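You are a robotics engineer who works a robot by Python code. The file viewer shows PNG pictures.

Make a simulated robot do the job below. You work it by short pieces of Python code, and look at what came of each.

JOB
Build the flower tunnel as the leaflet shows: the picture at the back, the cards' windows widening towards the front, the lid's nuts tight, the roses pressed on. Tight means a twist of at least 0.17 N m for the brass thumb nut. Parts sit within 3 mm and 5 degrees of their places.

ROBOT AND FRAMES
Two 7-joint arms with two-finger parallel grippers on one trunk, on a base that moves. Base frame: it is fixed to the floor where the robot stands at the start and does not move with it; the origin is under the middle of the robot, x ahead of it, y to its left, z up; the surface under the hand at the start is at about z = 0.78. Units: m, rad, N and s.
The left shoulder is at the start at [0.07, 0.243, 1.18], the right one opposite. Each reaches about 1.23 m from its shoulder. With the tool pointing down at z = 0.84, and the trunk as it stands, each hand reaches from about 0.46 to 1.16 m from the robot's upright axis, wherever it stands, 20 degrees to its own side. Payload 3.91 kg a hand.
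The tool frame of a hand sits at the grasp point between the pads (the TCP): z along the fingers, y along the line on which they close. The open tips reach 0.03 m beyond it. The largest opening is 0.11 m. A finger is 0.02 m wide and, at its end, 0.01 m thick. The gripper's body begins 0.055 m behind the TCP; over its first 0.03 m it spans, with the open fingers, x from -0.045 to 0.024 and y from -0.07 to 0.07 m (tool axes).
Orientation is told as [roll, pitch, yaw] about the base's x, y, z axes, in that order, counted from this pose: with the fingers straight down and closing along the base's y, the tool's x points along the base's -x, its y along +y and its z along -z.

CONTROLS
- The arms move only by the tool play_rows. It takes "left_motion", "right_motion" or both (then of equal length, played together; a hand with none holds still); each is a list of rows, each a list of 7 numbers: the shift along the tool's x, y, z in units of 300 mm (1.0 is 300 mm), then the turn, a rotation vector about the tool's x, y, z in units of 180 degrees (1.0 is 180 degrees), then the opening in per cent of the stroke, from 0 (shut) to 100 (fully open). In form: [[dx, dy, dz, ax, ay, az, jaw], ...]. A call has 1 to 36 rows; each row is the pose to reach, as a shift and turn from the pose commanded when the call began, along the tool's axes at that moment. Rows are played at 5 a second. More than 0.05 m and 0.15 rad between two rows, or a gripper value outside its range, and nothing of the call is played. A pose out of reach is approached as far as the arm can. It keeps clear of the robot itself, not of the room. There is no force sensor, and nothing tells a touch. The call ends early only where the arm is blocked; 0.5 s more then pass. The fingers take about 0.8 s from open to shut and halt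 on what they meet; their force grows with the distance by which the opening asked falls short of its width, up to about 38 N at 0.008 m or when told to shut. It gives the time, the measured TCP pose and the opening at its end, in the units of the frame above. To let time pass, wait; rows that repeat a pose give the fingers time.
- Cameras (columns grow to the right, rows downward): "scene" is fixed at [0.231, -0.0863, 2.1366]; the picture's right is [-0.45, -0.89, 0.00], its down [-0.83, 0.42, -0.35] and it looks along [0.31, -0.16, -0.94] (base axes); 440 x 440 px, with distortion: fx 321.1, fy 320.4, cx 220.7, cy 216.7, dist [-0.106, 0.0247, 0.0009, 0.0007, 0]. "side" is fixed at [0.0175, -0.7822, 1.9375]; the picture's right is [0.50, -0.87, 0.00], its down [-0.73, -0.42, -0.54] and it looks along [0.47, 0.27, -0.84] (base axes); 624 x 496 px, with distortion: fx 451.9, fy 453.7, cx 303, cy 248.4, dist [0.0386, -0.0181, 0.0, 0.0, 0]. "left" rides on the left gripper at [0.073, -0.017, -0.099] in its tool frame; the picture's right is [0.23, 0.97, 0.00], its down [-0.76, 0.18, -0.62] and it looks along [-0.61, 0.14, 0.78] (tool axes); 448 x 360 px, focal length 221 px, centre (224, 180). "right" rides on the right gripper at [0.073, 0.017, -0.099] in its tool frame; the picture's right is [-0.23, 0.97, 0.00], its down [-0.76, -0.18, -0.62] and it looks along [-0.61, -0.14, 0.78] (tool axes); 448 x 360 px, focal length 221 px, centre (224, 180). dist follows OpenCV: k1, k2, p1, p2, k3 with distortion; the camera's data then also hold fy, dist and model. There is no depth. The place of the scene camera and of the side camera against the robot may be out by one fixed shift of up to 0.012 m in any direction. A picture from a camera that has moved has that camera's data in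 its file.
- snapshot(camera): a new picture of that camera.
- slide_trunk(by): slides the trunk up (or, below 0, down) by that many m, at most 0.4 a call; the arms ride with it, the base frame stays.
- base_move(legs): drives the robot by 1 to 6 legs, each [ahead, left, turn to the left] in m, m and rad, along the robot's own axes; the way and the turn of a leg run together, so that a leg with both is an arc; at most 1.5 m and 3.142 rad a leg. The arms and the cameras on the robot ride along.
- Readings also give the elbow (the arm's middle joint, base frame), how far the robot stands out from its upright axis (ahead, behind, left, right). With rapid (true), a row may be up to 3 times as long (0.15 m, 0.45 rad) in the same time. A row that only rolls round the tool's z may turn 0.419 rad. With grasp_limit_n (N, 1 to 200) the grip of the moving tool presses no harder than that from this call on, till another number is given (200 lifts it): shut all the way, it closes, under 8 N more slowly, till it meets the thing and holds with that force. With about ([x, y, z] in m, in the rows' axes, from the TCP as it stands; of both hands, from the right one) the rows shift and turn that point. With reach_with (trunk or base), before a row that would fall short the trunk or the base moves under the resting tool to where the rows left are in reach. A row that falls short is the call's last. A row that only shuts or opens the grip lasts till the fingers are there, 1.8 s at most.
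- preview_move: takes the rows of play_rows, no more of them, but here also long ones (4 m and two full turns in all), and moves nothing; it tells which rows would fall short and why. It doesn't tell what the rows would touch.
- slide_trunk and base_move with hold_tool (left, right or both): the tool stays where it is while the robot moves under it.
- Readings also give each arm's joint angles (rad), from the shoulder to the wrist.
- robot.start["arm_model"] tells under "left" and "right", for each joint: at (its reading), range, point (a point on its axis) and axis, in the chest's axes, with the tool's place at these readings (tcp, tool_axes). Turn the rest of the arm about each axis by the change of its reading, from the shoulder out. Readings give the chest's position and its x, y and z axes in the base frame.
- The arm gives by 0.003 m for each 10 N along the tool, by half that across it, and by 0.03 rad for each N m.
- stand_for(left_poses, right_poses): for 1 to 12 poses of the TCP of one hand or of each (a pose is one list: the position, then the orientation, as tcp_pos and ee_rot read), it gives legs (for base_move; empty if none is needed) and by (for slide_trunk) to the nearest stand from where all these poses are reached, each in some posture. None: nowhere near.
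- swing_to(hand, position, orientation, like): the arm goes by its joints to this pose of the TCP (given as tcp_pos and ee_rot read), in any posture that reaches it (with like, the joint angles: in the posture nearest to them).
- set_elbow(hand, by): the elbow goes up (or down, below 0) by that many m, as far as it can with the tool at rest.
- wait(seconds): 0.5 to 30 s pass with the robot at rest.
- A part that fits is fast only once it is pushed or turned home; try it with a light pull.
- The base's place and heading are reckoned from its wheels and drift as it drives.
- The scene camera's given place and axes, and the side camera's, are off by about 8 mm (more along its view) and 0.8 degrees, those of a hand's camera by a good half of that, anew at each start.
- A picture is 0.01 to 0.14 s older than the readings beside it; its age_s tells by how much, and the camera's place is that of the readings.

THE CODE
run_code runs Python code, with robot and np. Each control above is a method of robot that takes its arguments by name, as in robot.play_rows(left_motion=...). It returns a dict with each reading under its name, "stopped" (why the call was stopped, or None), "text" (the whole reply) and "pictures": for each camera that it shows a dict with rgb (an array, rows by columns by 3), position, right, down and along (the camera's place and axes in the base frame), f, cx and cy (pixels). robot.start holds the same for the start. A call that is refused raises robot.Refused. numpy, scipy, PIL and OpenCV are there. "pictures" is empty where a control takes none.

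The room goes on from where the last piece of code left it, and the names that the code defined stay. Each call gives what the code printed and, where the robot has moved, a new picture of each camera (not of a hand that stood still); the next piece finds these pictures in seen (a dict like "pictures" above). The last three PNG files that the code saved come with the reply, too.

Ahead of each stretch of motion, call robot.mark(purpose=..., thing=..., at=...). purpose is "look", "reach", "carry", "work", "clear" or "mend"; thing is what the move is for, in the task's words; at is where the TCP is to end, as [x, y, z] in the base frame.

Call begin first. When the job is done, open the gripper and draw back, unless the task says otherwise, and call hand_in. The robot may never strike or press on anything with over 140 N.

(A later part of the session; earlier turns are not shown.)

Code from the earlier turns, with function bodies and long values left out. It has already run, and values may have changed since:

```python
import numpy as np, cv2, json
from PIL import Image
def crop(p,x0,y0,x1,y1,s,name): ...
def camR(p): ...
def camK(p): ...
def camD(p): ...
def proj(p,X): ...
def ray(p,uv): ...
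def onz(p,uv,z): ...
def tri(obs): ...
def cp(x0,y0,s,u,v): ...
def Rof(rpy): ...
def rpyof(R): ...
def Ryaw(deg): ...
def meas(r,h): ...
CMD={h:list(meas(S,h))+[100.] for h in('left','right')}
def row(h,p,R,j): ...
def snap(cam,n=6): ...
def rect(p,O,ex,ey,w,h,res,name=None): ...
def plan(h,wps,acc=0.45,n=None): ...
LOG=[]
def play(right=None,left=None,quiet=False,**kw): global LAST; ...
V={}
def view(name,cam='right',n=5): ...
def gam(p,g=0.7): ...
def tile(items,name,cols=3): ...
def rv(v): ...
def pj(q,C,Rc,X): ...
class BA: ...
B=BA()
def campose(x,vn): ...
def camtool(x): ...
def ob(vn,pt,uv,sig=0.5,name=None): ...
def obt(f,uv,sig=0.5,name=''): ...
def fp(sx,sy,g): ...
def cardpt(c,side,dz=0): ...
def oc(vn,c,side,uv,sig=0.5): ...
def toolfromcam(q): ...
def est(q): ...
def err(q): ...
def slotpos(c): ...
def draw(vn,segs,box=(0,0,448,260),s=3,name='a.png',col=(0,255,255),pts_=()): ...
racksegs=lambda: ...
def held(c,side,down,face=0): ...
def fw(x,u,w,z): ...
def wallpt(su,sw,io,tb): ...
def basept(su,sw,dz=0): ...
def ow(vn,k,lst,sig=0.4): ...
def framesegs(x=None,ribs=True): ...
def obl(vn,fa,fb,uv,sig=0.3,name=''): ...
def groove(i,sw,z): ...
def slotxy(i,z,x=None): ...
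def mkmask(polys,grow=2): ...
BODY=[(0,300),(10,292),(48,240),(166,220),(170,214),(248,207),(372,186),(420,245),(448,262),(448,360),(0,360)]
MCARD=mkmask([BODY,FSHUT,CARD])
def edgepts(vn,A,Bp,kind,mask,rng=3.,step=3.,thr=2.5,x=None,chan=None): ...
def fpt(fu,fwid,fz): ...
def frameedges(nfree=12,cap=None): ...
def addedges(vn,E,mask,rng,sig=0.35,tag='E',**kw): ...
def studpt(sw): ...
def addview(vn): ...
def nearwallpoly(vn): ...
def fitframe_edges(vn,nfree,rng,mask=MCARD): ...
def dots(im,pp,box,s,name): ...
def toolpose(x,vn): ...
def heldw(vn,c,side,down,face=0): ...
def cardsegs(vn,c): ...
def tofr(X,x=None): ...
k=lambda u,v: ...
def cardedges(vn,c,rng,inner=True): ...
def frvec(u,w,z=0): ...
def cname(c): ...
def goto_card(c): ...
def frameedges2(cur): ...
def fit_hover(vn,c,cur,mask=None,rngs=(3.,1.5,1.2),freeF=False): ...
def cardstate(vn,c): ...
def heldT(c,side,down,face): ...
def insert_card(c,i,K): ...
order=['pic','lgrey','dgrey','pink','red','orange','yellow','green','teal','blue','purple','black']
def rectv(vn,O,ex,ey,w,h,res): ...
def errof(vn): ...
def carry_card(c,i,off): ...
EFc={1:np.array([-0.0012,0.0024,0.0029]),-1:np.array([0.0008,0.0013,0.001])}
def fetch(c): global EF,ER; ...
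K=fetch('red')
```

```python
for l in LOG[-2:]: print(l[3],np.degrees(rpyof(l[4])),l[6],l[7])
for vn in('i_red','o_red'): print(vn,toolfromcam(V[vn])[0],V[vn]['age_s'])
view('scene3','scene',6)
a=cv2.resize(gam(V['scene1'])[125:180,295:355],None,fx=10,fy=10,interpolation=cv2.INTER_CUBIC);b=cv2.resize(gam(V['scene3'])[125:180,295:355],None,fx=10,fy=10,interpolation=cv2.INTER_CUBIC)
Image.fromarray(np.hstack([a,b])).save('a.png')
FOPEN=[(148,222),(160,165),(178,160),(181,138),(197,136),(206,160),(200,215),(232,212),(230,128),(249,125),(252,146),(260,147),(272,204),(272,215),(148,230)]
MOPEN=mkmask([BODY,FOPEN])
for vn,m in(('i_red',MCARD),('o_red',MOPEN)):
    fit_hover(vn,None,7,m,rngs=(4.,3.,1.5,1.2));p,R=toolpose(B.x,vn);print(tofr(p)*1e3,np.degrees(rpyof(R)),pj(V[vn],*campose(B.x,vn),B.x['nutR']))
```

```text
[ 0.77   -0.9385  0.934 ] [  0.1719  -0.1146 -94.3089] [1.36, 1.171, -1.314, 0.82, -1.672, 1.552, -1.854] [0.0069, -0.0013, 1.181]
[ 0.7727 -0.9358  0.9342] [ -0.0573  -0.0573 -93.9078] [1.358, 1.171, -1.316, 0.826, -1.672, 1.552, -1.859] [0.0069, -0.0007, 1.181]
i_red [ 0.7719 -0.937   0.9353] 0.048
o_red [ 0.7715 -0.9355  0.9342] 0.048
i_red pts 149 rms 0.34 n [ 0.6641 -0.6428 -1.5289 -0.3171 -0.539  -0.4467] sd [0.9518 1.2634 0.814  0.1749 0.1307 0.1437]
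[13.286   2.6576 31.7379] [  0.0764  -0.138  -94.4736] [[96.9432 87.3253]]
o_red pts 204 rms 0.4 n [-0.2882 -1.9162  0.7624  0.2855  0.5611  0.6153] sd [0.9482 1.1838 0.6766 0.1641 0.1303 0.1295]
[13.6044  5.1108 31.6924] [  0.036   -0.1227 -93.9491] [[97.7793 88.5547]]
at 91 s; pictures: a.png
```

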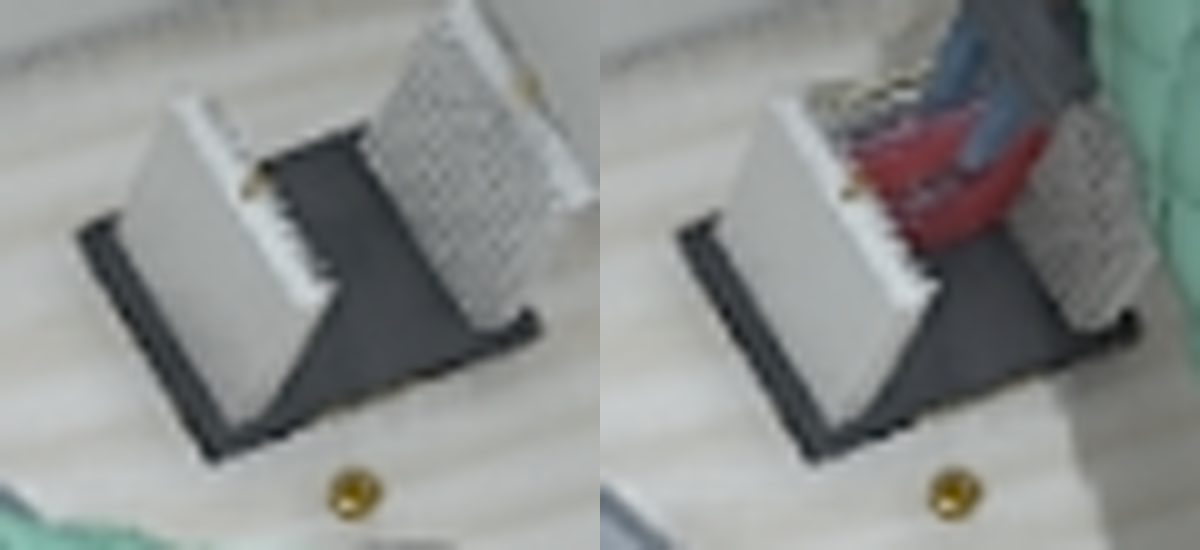

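```python
def insert_card(c,i,K):
    vn='h_'+c+'_v';p,R=toolpose(B.x,vn);us=(i-5.5)*B.x['Fd'][8]
    bot=K[1:3].mean(0);top=K[[0,3]].mean(0)
    tw=(K[1,0]-K[2,0])/0.13;lean=(top[0]-bot[0])/0.11;skew=(top[1]-bot[1])/0.11
    print('twist,lean,skew deg',np.degrees([tw,lean,skew]))
    p0,R0_,_=CMD['right'];dw=0.5*(errof(vn)[1]-0.0024)
    d1=frvec(us-bot[0]+0.0001,-bot[1]+0.5*dw);mid=0.5*(top+bot);d2=frvec(us-mid[0]+0.0003,-mid[1]+dw)
    dz=B.x['Fd'][4]+0.0328-p[2]
    R1=rv([0,0,tw])@R0_ if abs(tw)>0.005 else R0_
    s=plan('right',[dict(p=p0+d1+[0,0,-0.005],R=R1,v=0.02,r=0.002),dict(p=p0+d1+[0,0,-0.03],v=0.045),dict(p=p0+d2+[0,0,dz],v=0.085)])
    r=play(right=s)
    q=view('i_'+c,n=2);h=est(q)[0][2]-B.x['Fd'][4];print('tcp above wall mm',h*1e3)
    a=cv2.resize(gam(q)[0:220,100:360],None,fx=3,fy=3,interpolation=cv2.INTER_CUBIC)
    assert h<0.037 and not r['stopped']
    robot.mark(purpose='clear',thing=cname(c),at=list(map(float,slotxy(i,0.99))))
    r=play(right=[(CMD['right'][0],CMD['right'][1],20.)],quiet=True)
    q=view('o_'+c,n=3);b=cv2.resize(gam(q)[0:220,100:360],None,fx=3,fy=3,interpolation=cv2.INTER_CUBIC)
    Image.fromarray(np.hstack([a,b])).save('b.png')
K=fetch('orange')
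```

```text
right rows 28 t 97.2 pos [0.6166 0.0401 0.9134] err mm [-3.   0.7  1.2] roterr deg [-0.19 -0.15  0.26] gap 0.0215 q [1.365, 0.48, -1.492, 2.033, -1.752, 1.635, 0.084] elbow [0.5574, -0.4599, 1.0818] chest [0.0077, 0.005, 1.1809]
orange target [0.6164 0.0396 0.9132] off mm [0.5269 1.9906 0.2843] rot [ 0.2117 -0.1383  0.2358]
right rows 30 t 104.4 pos [ 0.7602 -0.9394  1.0403] err mm [-3.7  1.   1.1] roterr deg [0.12 0.11 0.19] gap 0.0007 q [1.517, 1.194, -1.332, 0.852, -1.709, 1.695, -1.855] elbow [0.2999, -0.7321, 1.1789] chest [0.0066, -0.0009, 1.1804]
h_orange_v pts 171 rms 0.26 n [-0.5891  0.3961  0.853  -0.925  -0.0448 -0.3625] sd [1.2136 1.4051 1.0243 0.3534 0.3074 0.29  ]
held [-2.347  15.692  -3.884   1.7026 -1.1424] slot u 4.511458187844874 err [-1.7765  2.3358  2.1253]
[[  3.6517  63.9469 122.4   ]
 [  3.4712  63.733   12.2858]
 [  4.0901 -66.1019  12.5427]
 [  4.2705 -65.888  122.6569]]
at 104 s; pictures: scene, right, side, c.png, a.png
```

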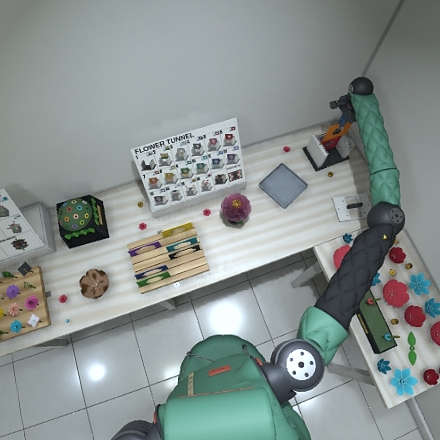

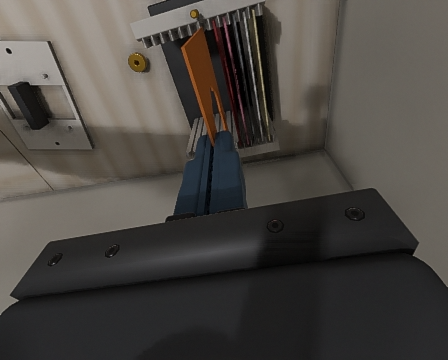

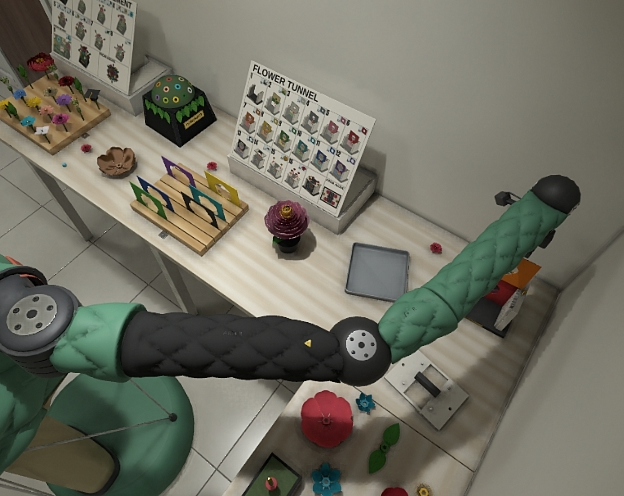

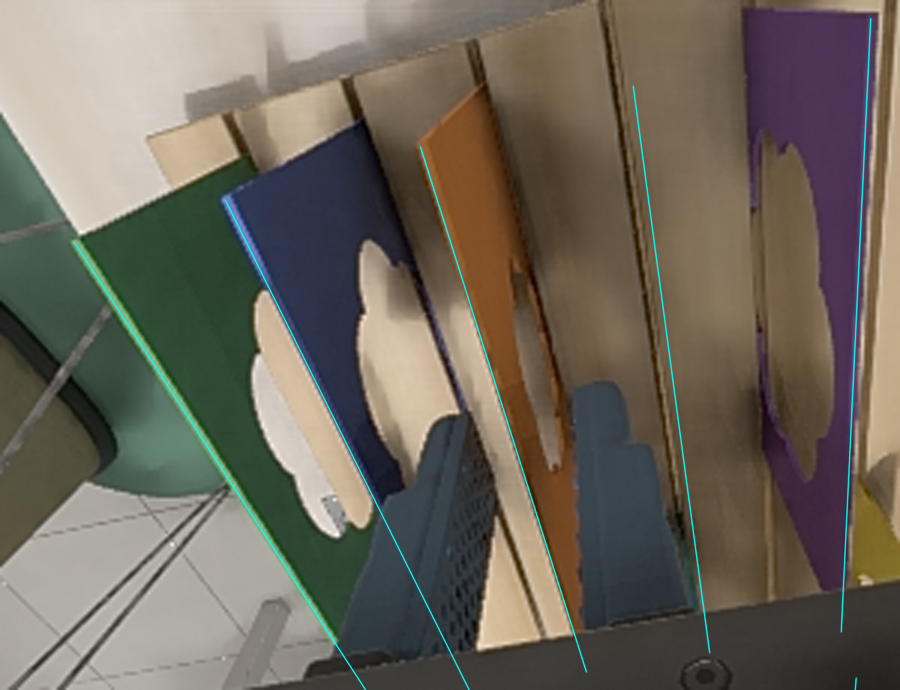

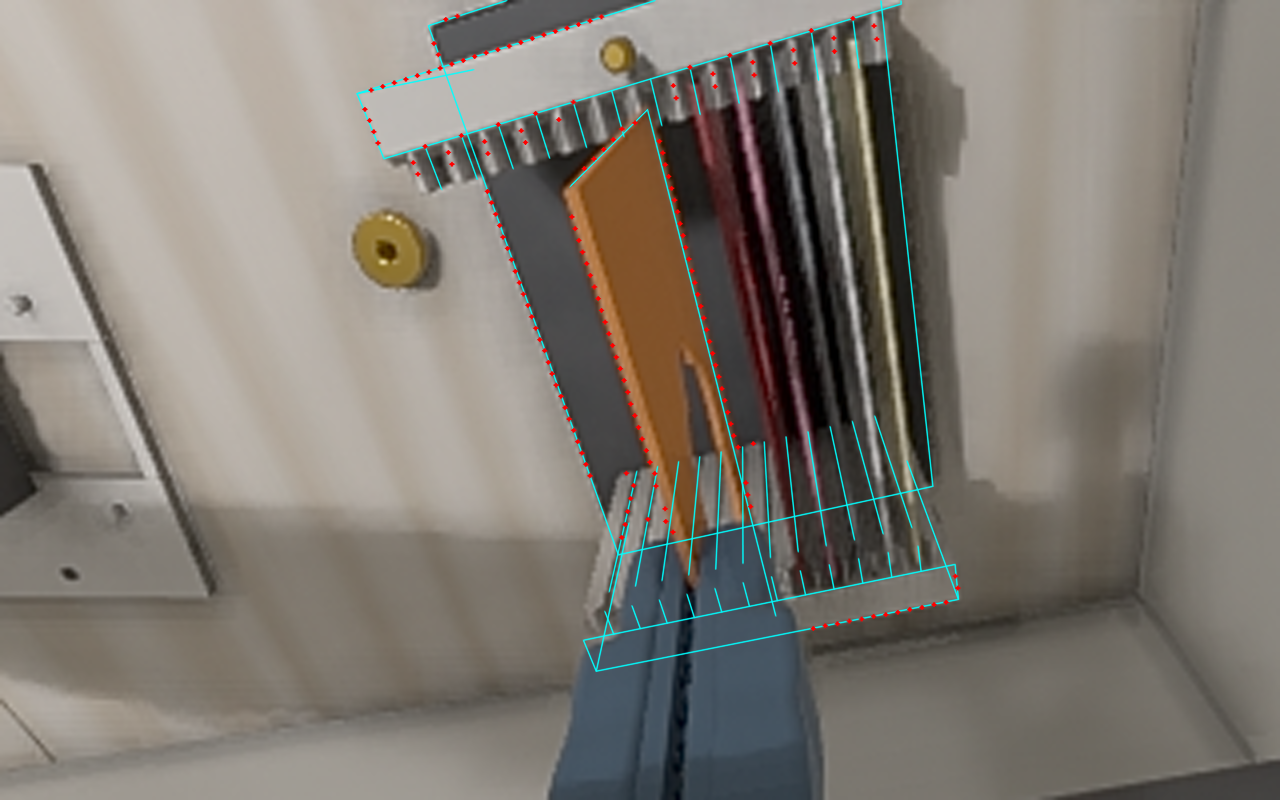

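```python
insert_card('orange',6,K)
```

```text
twist,lean,skew deg [-0.2727  0.094   0.1114]
right rows 10 t 106.9 pos [ 0.7614 -0.9372  0.9351] err mm [-3.5  2.2  1.4] roterr deg [ 0.11 -0.01  0.19] gap 0.0007 q [1.403, 1.196, -1.398, 0.852, -1.625, 1.538, -1.85] elbow [0.3017, -0.7293, 1.1461] chest [0.0058, -0.0006, 1.1768]
tcp above wall mm 32.988526406722116
at 108 s; pictures: scene, right, side, b.png
```

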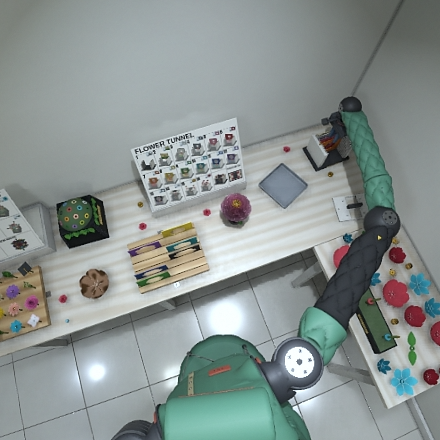

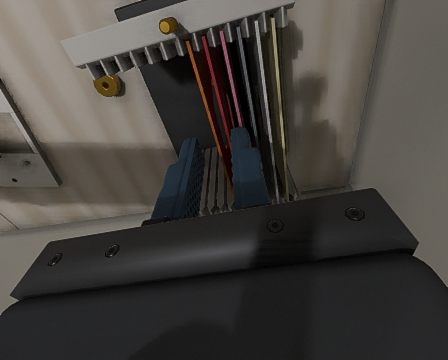

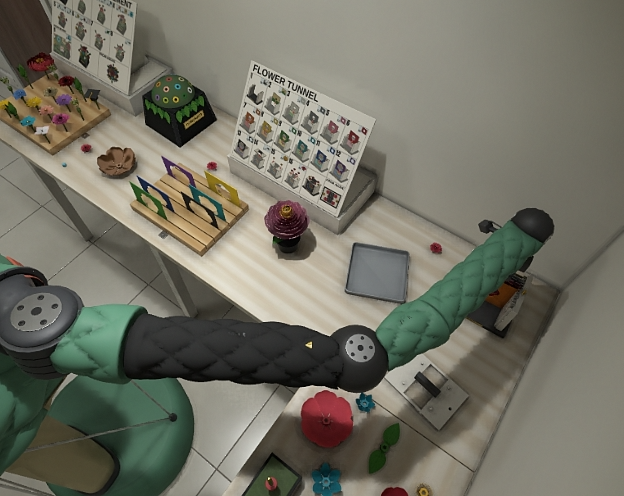

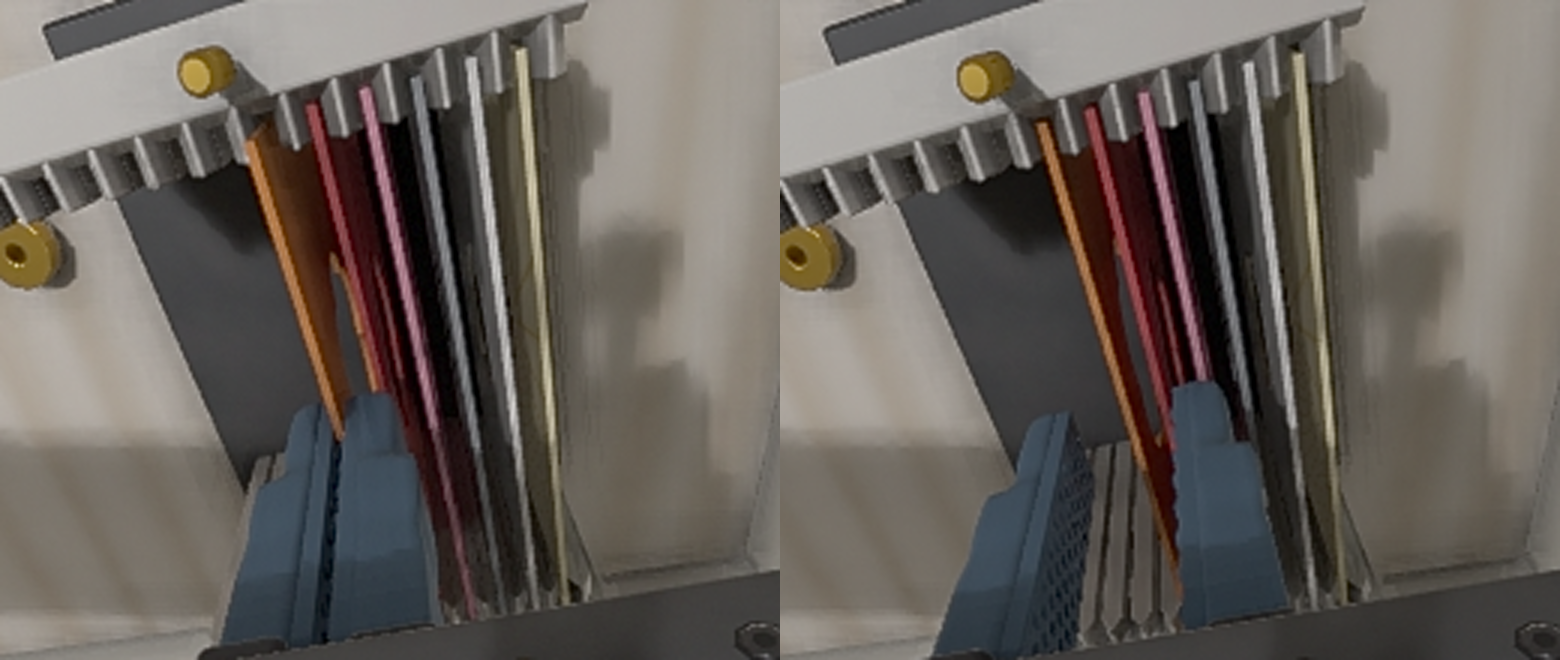

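```python
K=fetch('yellow')
```

```text
right rows 24 t 113.5 pos [ 0.6959 -0.1232  0.9149] err mm [-4.3 -0.3  2.7] roterr deg [-0.17  0.02  0.26] gap 0.0216 q [1.377, 0.745, -1.466, 1.977, -1.717, 1.597, -0.232] elbow [0.4857, -0.5829, 1.101] chest [0.0079, 0.0024, 1.1768]
yellow target [ 0.6979 -0.1211  0.9132] off mm [-0.9613 -0.8801  2.1284] rot [-0.0157 -0.0891  0.2749]
right rows 27 t 120.3 pos [ 0.7504 -0.9387  1.0409] err mm [-4.2  1.9  1.7] roterr deg [0.   0.06 0.25] gap 0.0007 q [1.494, 1.22, -1.302, 0.895, -1.714, 1.702, -1.84] elbow [0.2885, -0.7398, 1.1729] chest [0.0063, -0.0013, 1.1795]
h_yellow_v pts 158 rms 0.29 n [ 0.1577 -1.1386 -0.3689 -0.1665  0.1336  1.1425] sd [1.5119 1.4556 1.2263 0.3634 0.3731 0.3066]
held [ 0.4305 16.8144  5.6895  1.8404 -0.9005] slot u -4.511458187844874 err [-3.3201  3.182   1.9464]
[[ -7.1666  66.5158 121.7143]
 [ -7.3191  67.2195  11.6063]
 [ -6.7958 -62.6108  10.7732]
 [ -6.6432 -63.3145 120.8812]]
at 120 s; pictures: scene, right, side, c.png, a.png
```

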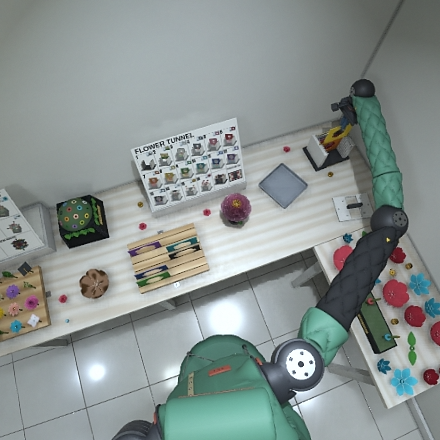

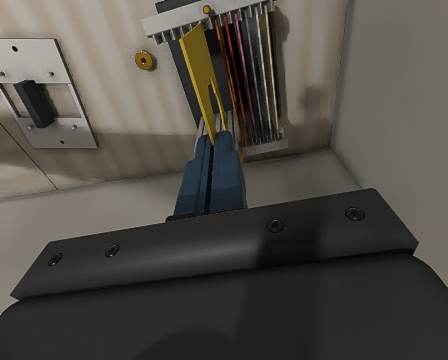

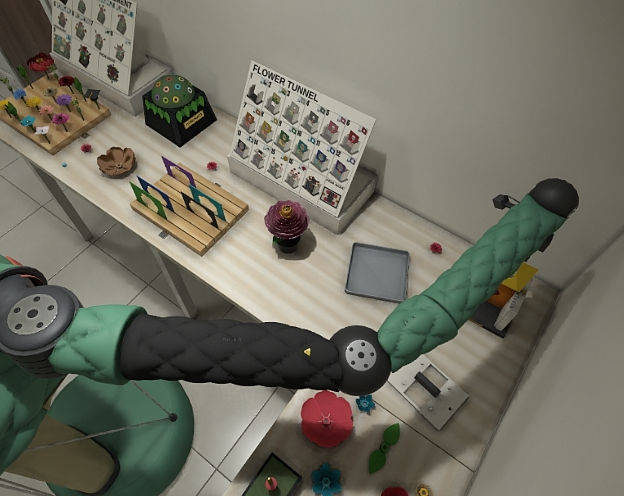

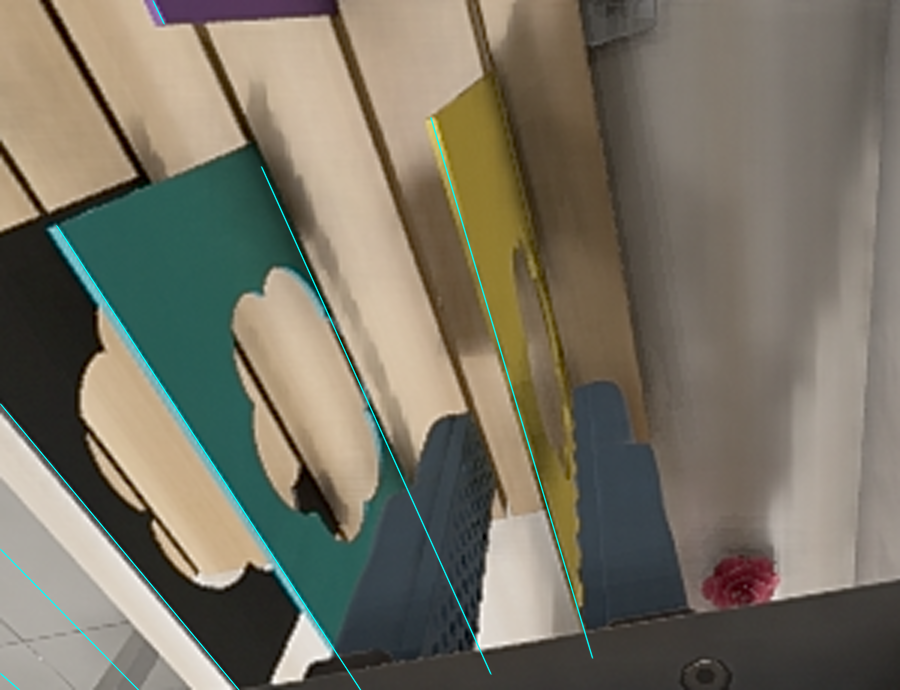

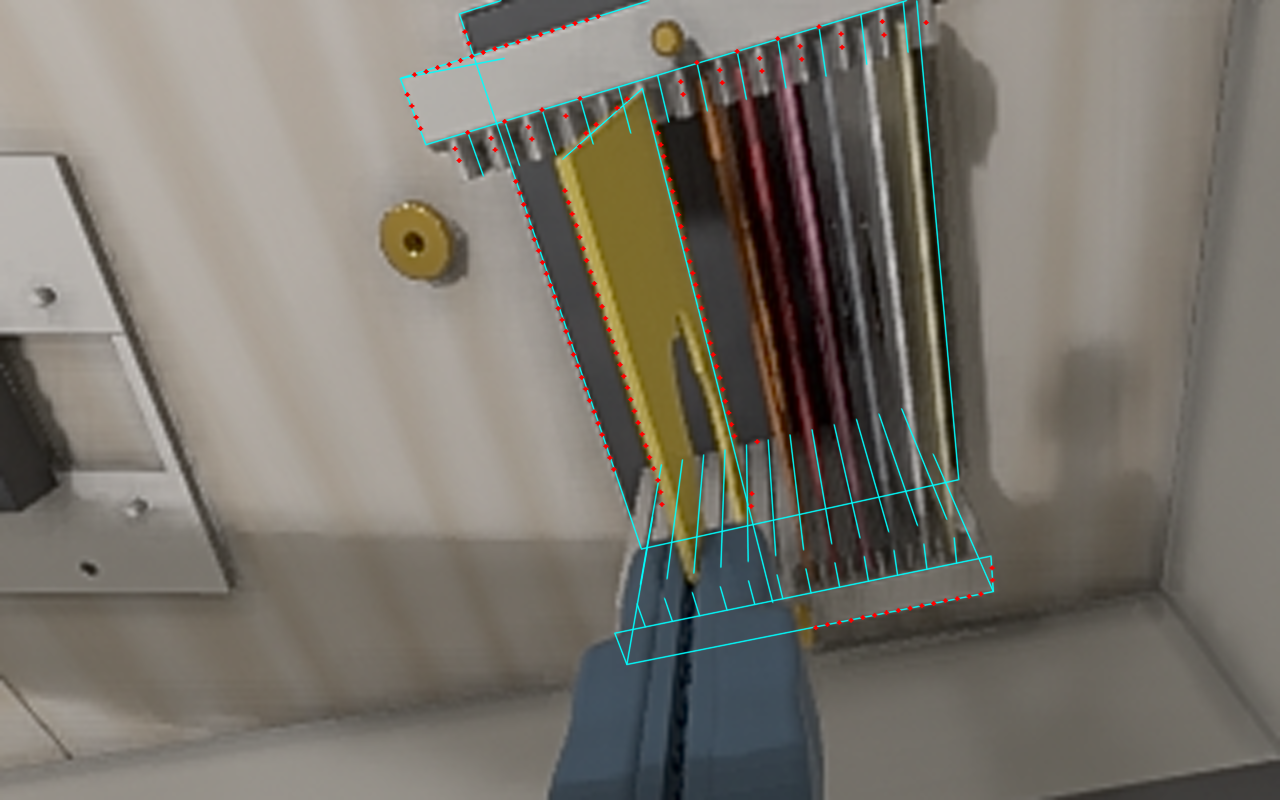

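```python
insert_card('yellow',5,K)
```

```text
twist,lean,skew deg [-0.2307  0.0795 -0.3665]
right rows 10 t 122.7 pos [ 0.7538 -0.9421  0.9345] err mm [-3.4  0.3  0.6] roterr deg [0.07 0.11 0.13] gap 0.0007 q [1.377, 1.211, -1.36, 0.869, -1.641, 1.546, -1.848] elbow [0.2914, -0.7337, 1.1425] chest [0.0062, -0.0008, 1.179]
tcp above wall mm 30.703318706208236
at 123 s; pictures: scene, right, side, b.png
```

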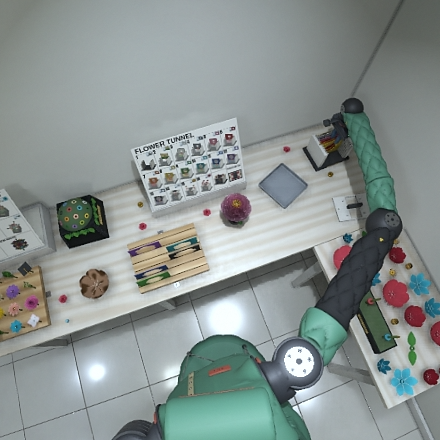

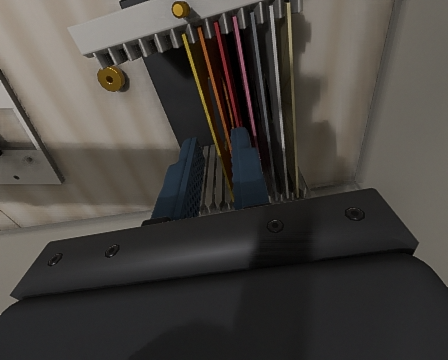

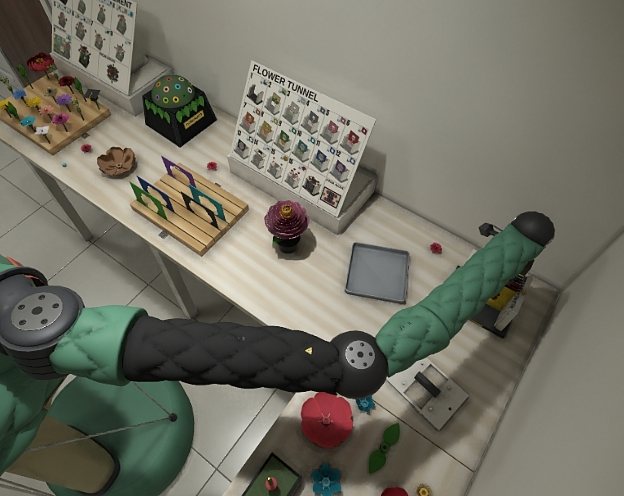

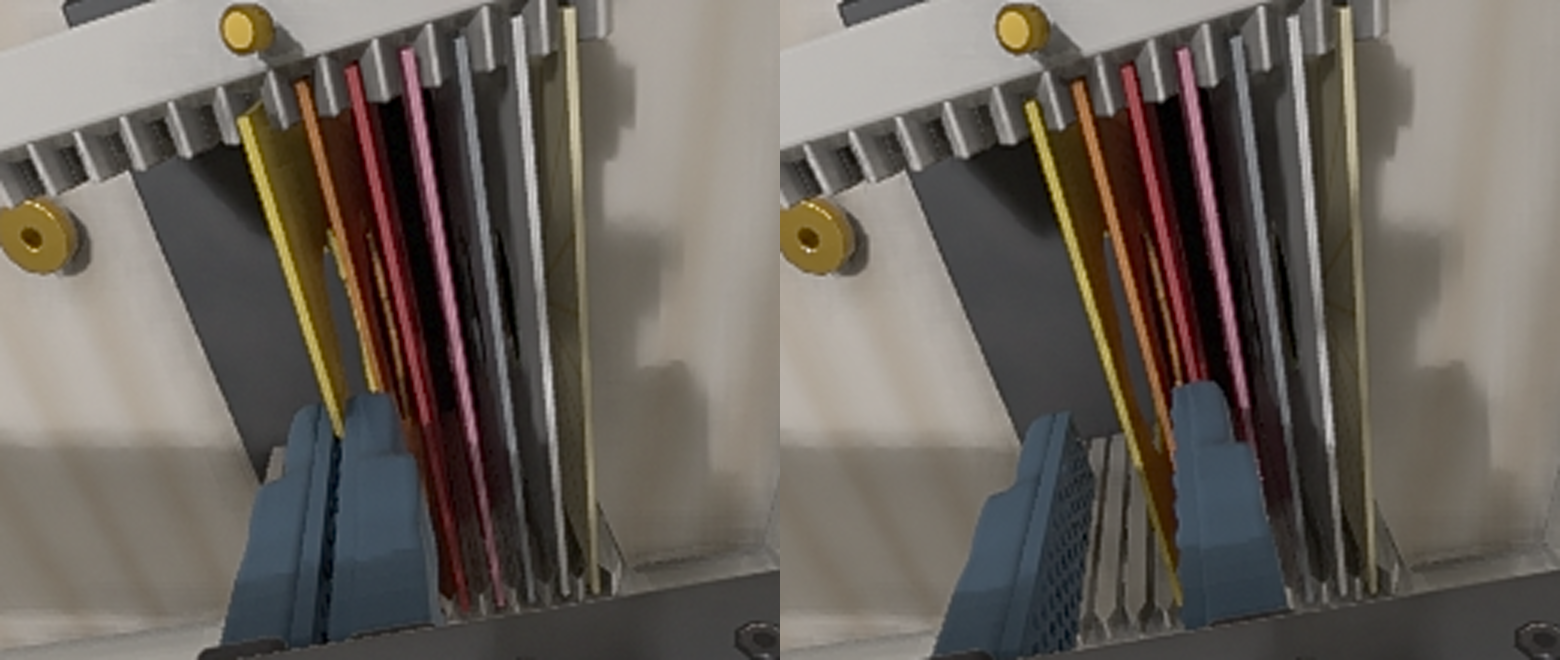

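```python
EFc[1]=np.array([-0.0024,0.0024,0.002]);EFc[-1]=np.array([-0.0026,0.0024,0.002]);K=fetch('green')
```

```text
right rows 28 t 130.0 pos [0.5509 0.0474 0.9133] err mm [-3.8  1.   1.2] roterr deg [0.18 0.09 0.26] gap 0.0217 q [1.354, 0.475, -1.506, 2.155, -1.758, 1.644, 0.213] elbow [0.5548, -0.4586, 1.0776] chest [0.0085, 0.004, 1.1795]
green target [0.5517 0.0476 0.9132] off mm [0.1456 0.8743 0.0562] rot [-0.0775  0.093   0.2146]
right rows 30 t 137.3 pos [ 0.7443 -0.9396  1.0434] err mm [-2.7  0.3  3.3] roterr deg [-0.22  0.07  0.19] gap 0.0008 q [1.492, 1.236, -1.304, 0.916, -1.712, 1.702, -1.831] elbow [0.2824, -0.7417, 1.1747] chest [0.0073, -0.0006, 1.1816]
h_green_v pts 125 rms 0.32 n [-0.5216 -2.5672 -0.0212  0.6502 -0.8158  0.3135] sd [1.5206 1.456  1.2507 0.3659 0.3761 0.323 ]
held [-0.8283 15.2649 -5.7661  2.3977 -1.1866] slot u -13.53437456353462 err [-1.8127  1.6713  3.1968]
[[-12.9542  63.9868 124.2527]
 [-13.266   62.8269  14.1432]
 [-13.129  -66.9987  15.5082]
 [-12.8173 -65.8387 125.6176]]
at 137 s; pictures: scene, right, side, c.png, a.png
```

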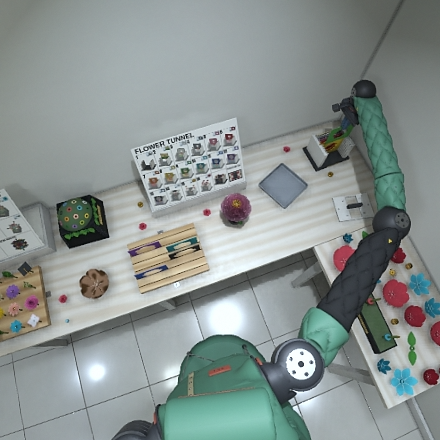

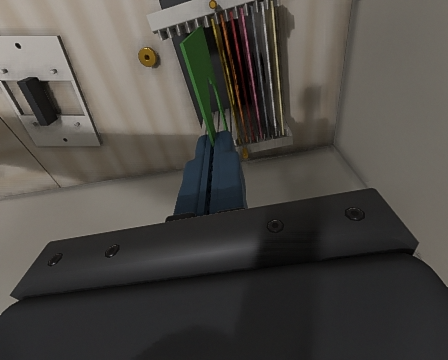

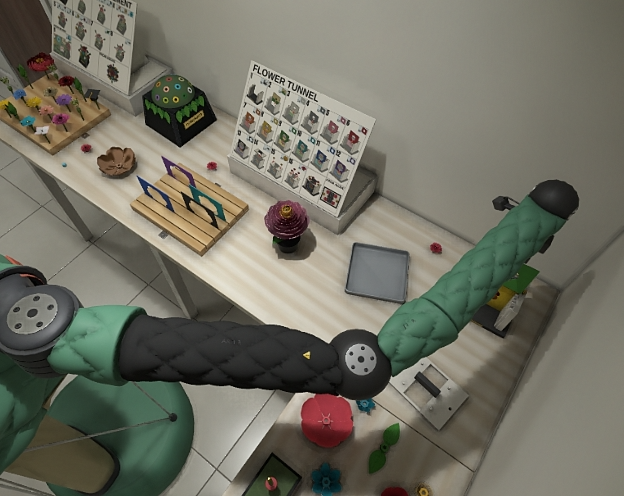

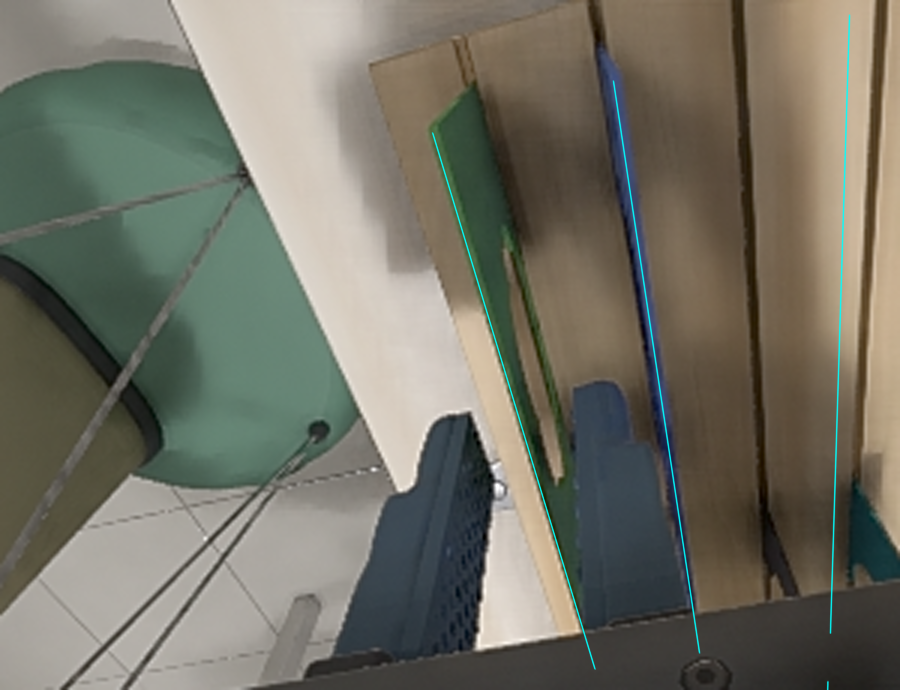

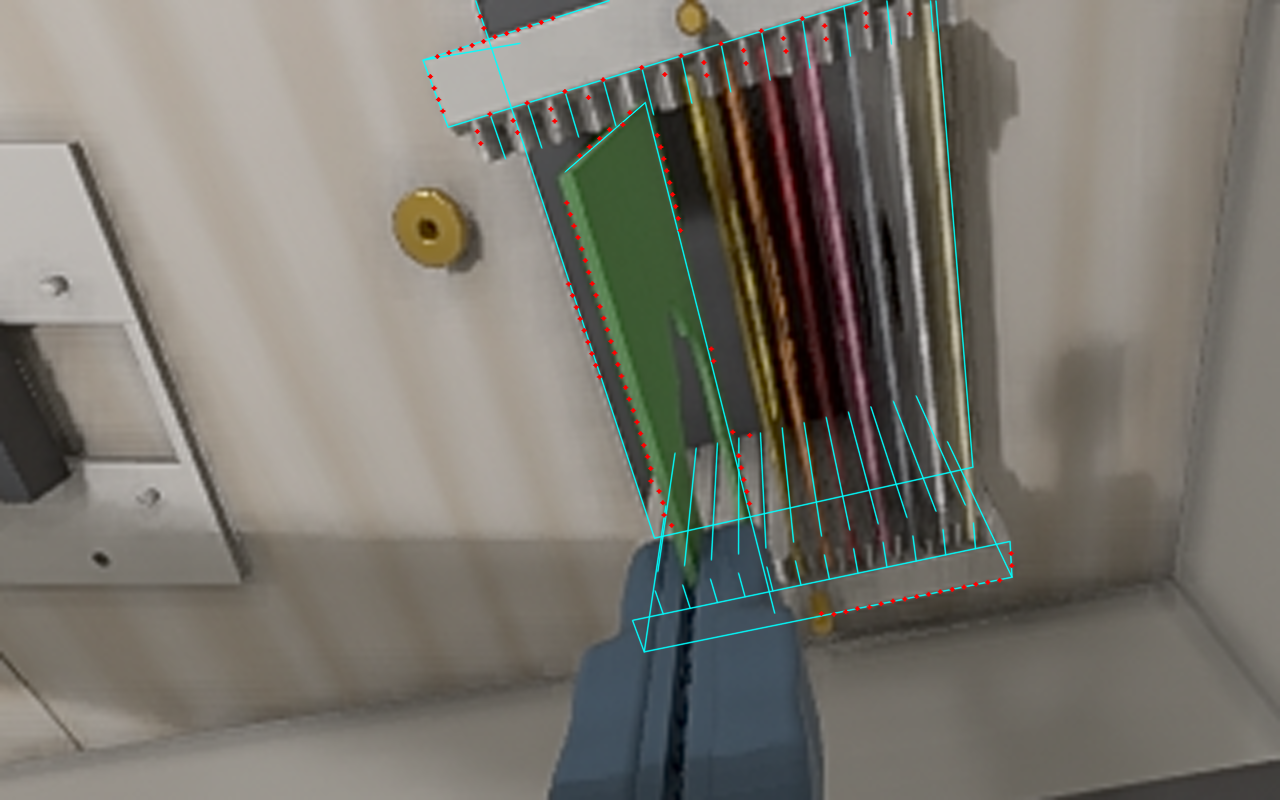

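```python
insert_card('green',4,K)
```

```text
twist,lean,skew deg [-0.0604  0.1624  0.6042]
right rows 10 t 139.7 pos [ 0.7439 -0.9388  0.936 ] err mm [-3.  -0.1  3.3] roterr deg [-0.18 -0.1   0.02] gap 0.0008 q [1.361, 1.239, -1.354, 0.92, -1.639, 1.539, -1.824] elbow [0.2777, -0.7427, 1.146] chest [0.0055, -0.0015, 1.1801]
tcp above wall mm 32.115087661656496
at 140 s; pictures: scene, right, side, b.png
```

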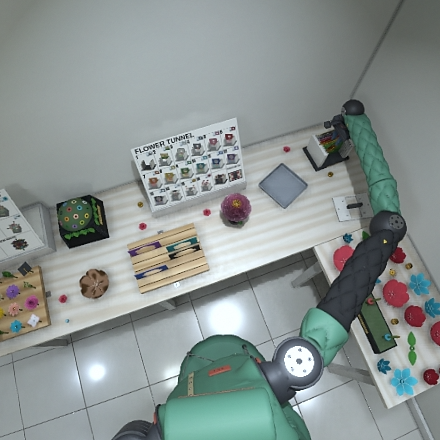

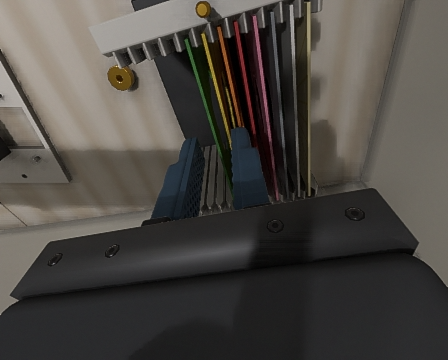

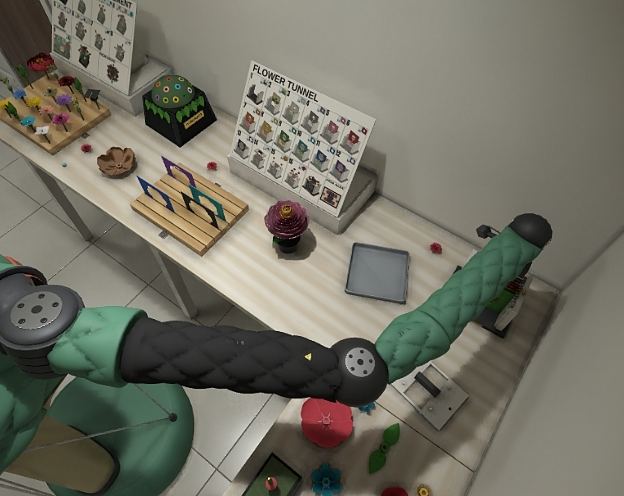

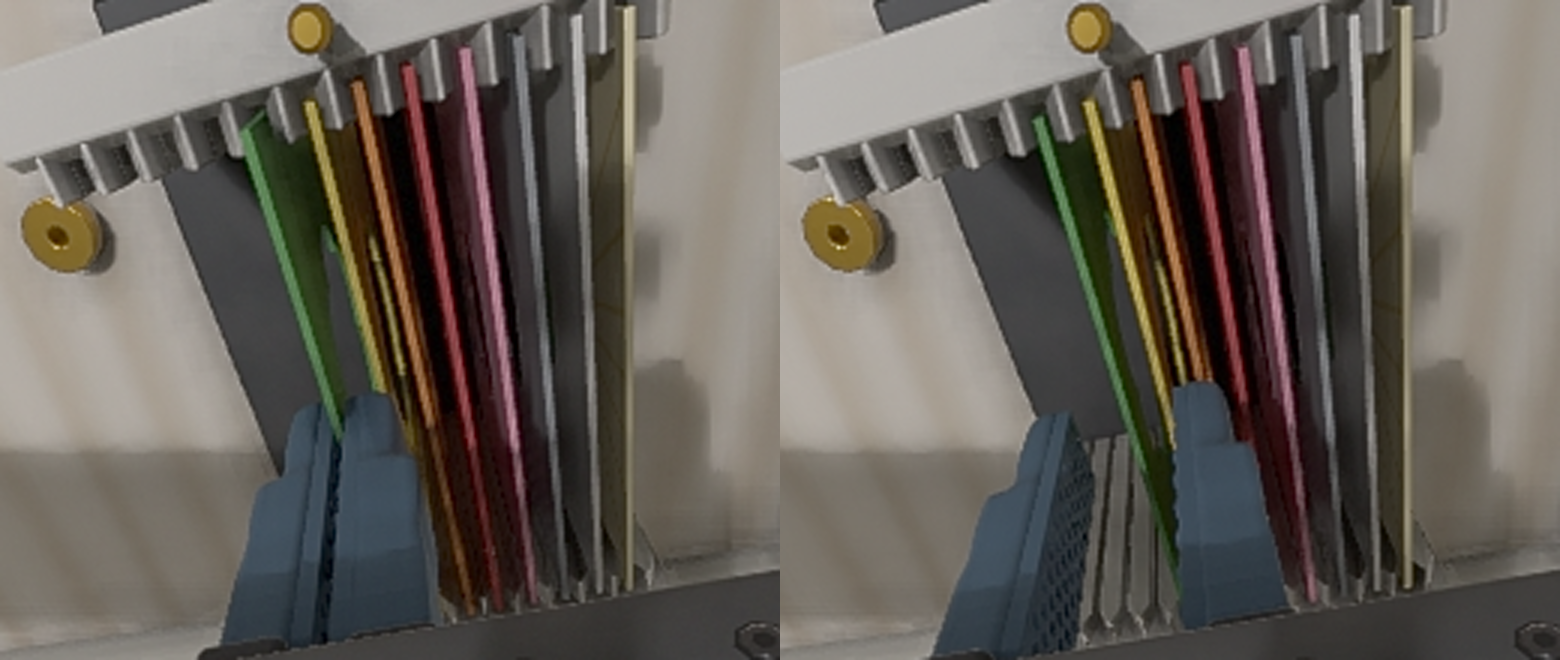

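```python
_fe2=frameedges2
def frameedges2(cur):
    E=_fe2(cur);zt=lambda d:d[4]-0.0005
    for i in range(cur+2,12):
        if order[11-i] not in('dgrey','black','blue','purple'): E.append((f'grtop{i}',fpt(lambda d,i=i:(i-5.5)*d[8],lambda d:-0.045,zt),fpt(lambda d,i=i:(i-5.5)*d[8],lambda d:0.0,zt),'bright'))
    return E
K=fetch('teal')
```

```text
right rows 24 t 146.3 pos [ 0.631  -0.1129  0.912 ] err mm [-3.3  1.6  0.9] roterr deg [-0.07 -0.11  0.2 ] gap 0.0216 q [1.34, 0.771, -1.459, 2.121, -1.745, 1.611, -0.115] elbow [0.4747, -0.5955, 1.0901] chest [0.0067, 0.0037, 1.1806]
teal target [ 0.6316 -0.1131  0.9132] off mm [ 0.1907  0.8688 -1.53  ] rot [ 0.1317 -0.0838  0.1334]
right rows 27 t 153.2 pos [ 0.7348 -0.9378  1.0422] err mm [-3.4  1.4  2.1] roterr deg [-0.28  0.14  0.02] gap 0.0005 q [1.503, 1.258, -1.321, 0.949, -1.7, 1.703, -1.817] elbow [0.2705, -0.7449, 1.1736] chest [0.0057, -0.0007, 1.1779]
h_teal_v pts 192 rms 0.4 n [-0.1393 -1.4301 -1.1165  0.632  -0.2917 -0.7433] sd [1.5288 1.5863 0.9782 0.3948 0.3774 0.3206]
held [-1.2331 14.684  -3.8778  5.458  -1.6151] slot u -22.55729093922437 err [-2.5917  1.546   2.6175]
[[-22.3695  63.4316 124.483 ]
 [-22.9891  62.6498  14.3755]
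 [-23.1546 -67.1803  15.2838]
 [-22.5349 -66.3986 125.3914]]
at 153 s; pictures: scene, right, side, c.png, a.png
```

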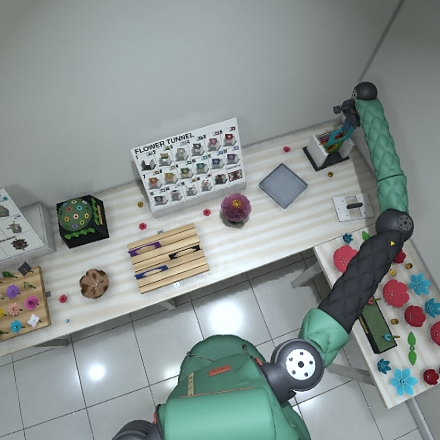

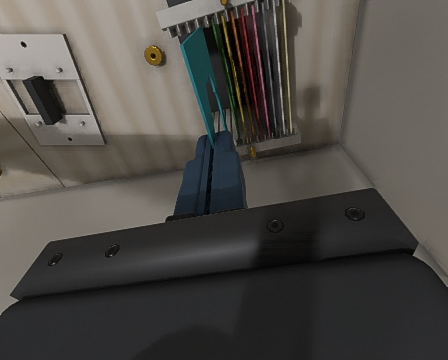

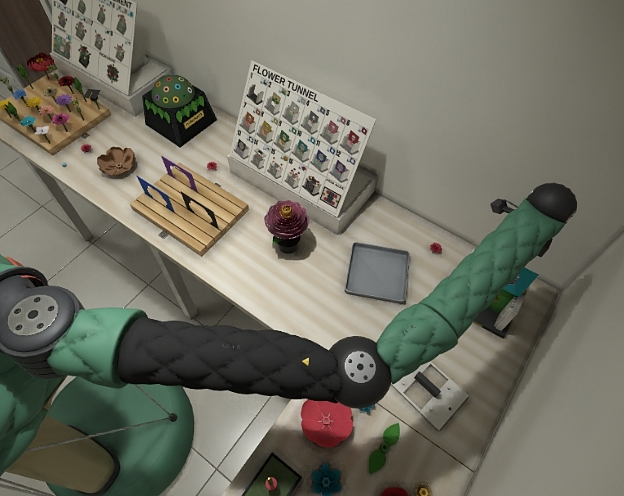

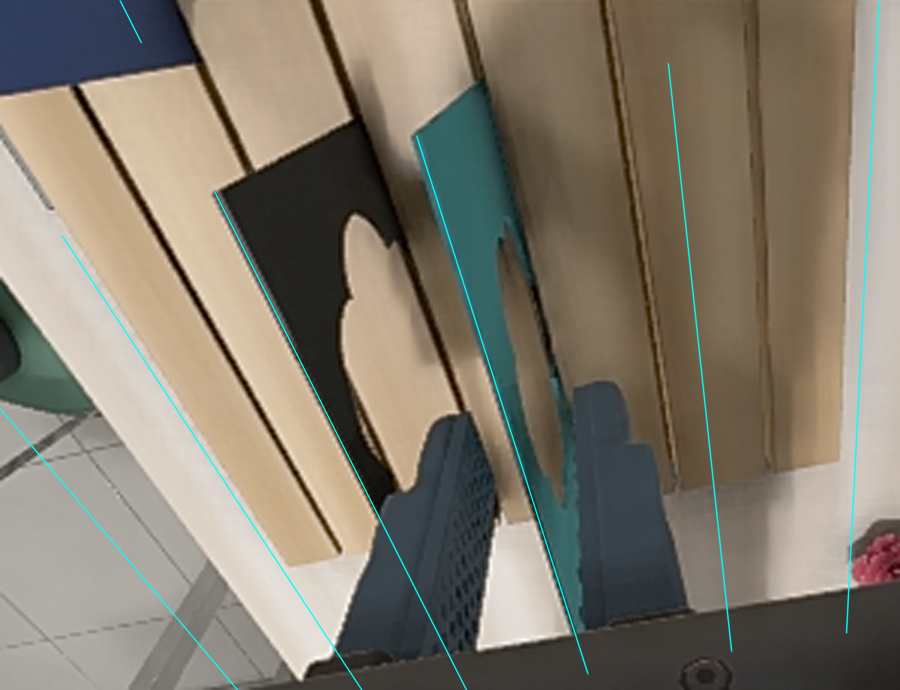

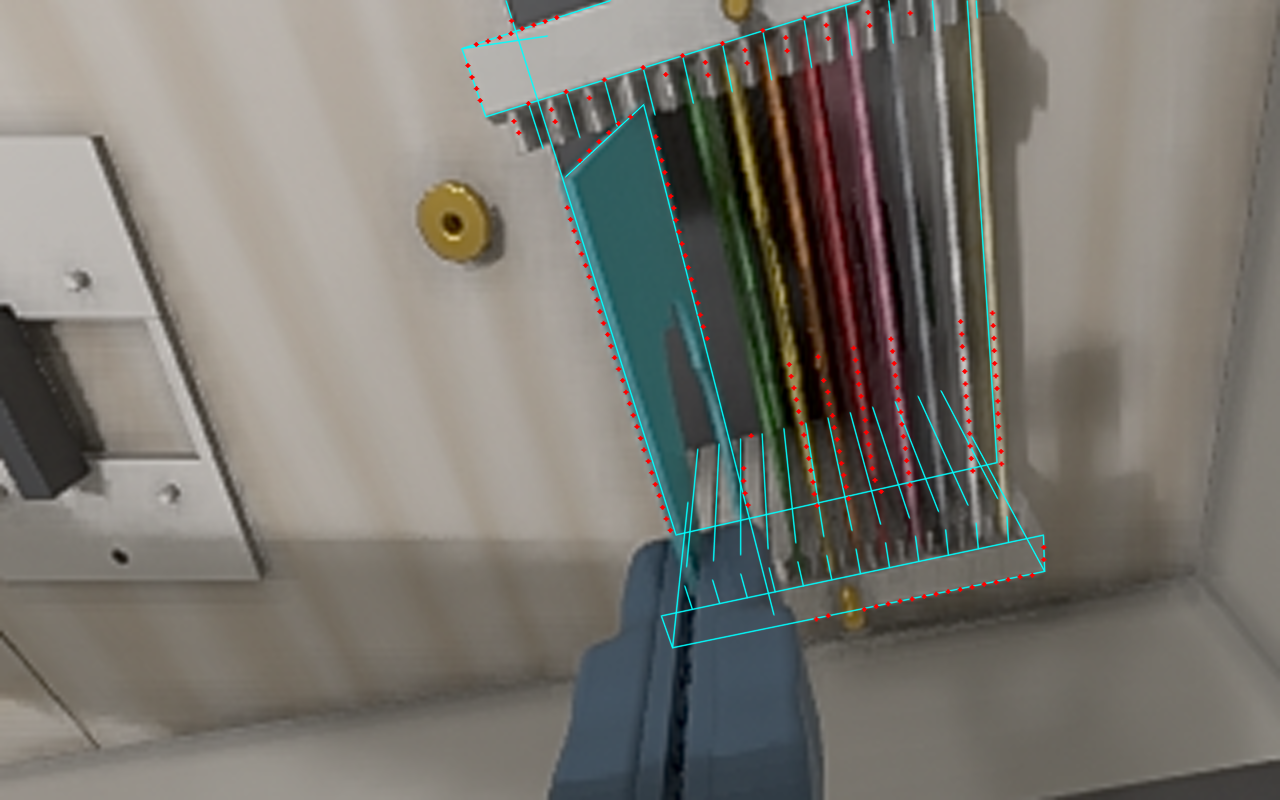

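```python
K[1:3,0]+=0.0002
insert_card('teal',3,K)
```

```text
twist,lean,skew deg [0.0729 0.2186 0.4072]
right rows 10 t 155.7 pos [ 0.7352 -0.9389  0.9354] err mm [-3.6 -1.1  2.1] roterr deg [-0.   -0.06  0.02] gap 0.0005 q [1.344, 1.26, -1.33, 0.949, -1.639, 1.543, -1.815] elbow [0.2657, -0.744, 1.1446] chest [0.0057, -0.0007, 1.1784]
tcp above wall mm 31.901850096750838
at 156 s; pictures: scene, right, side, b.png
```

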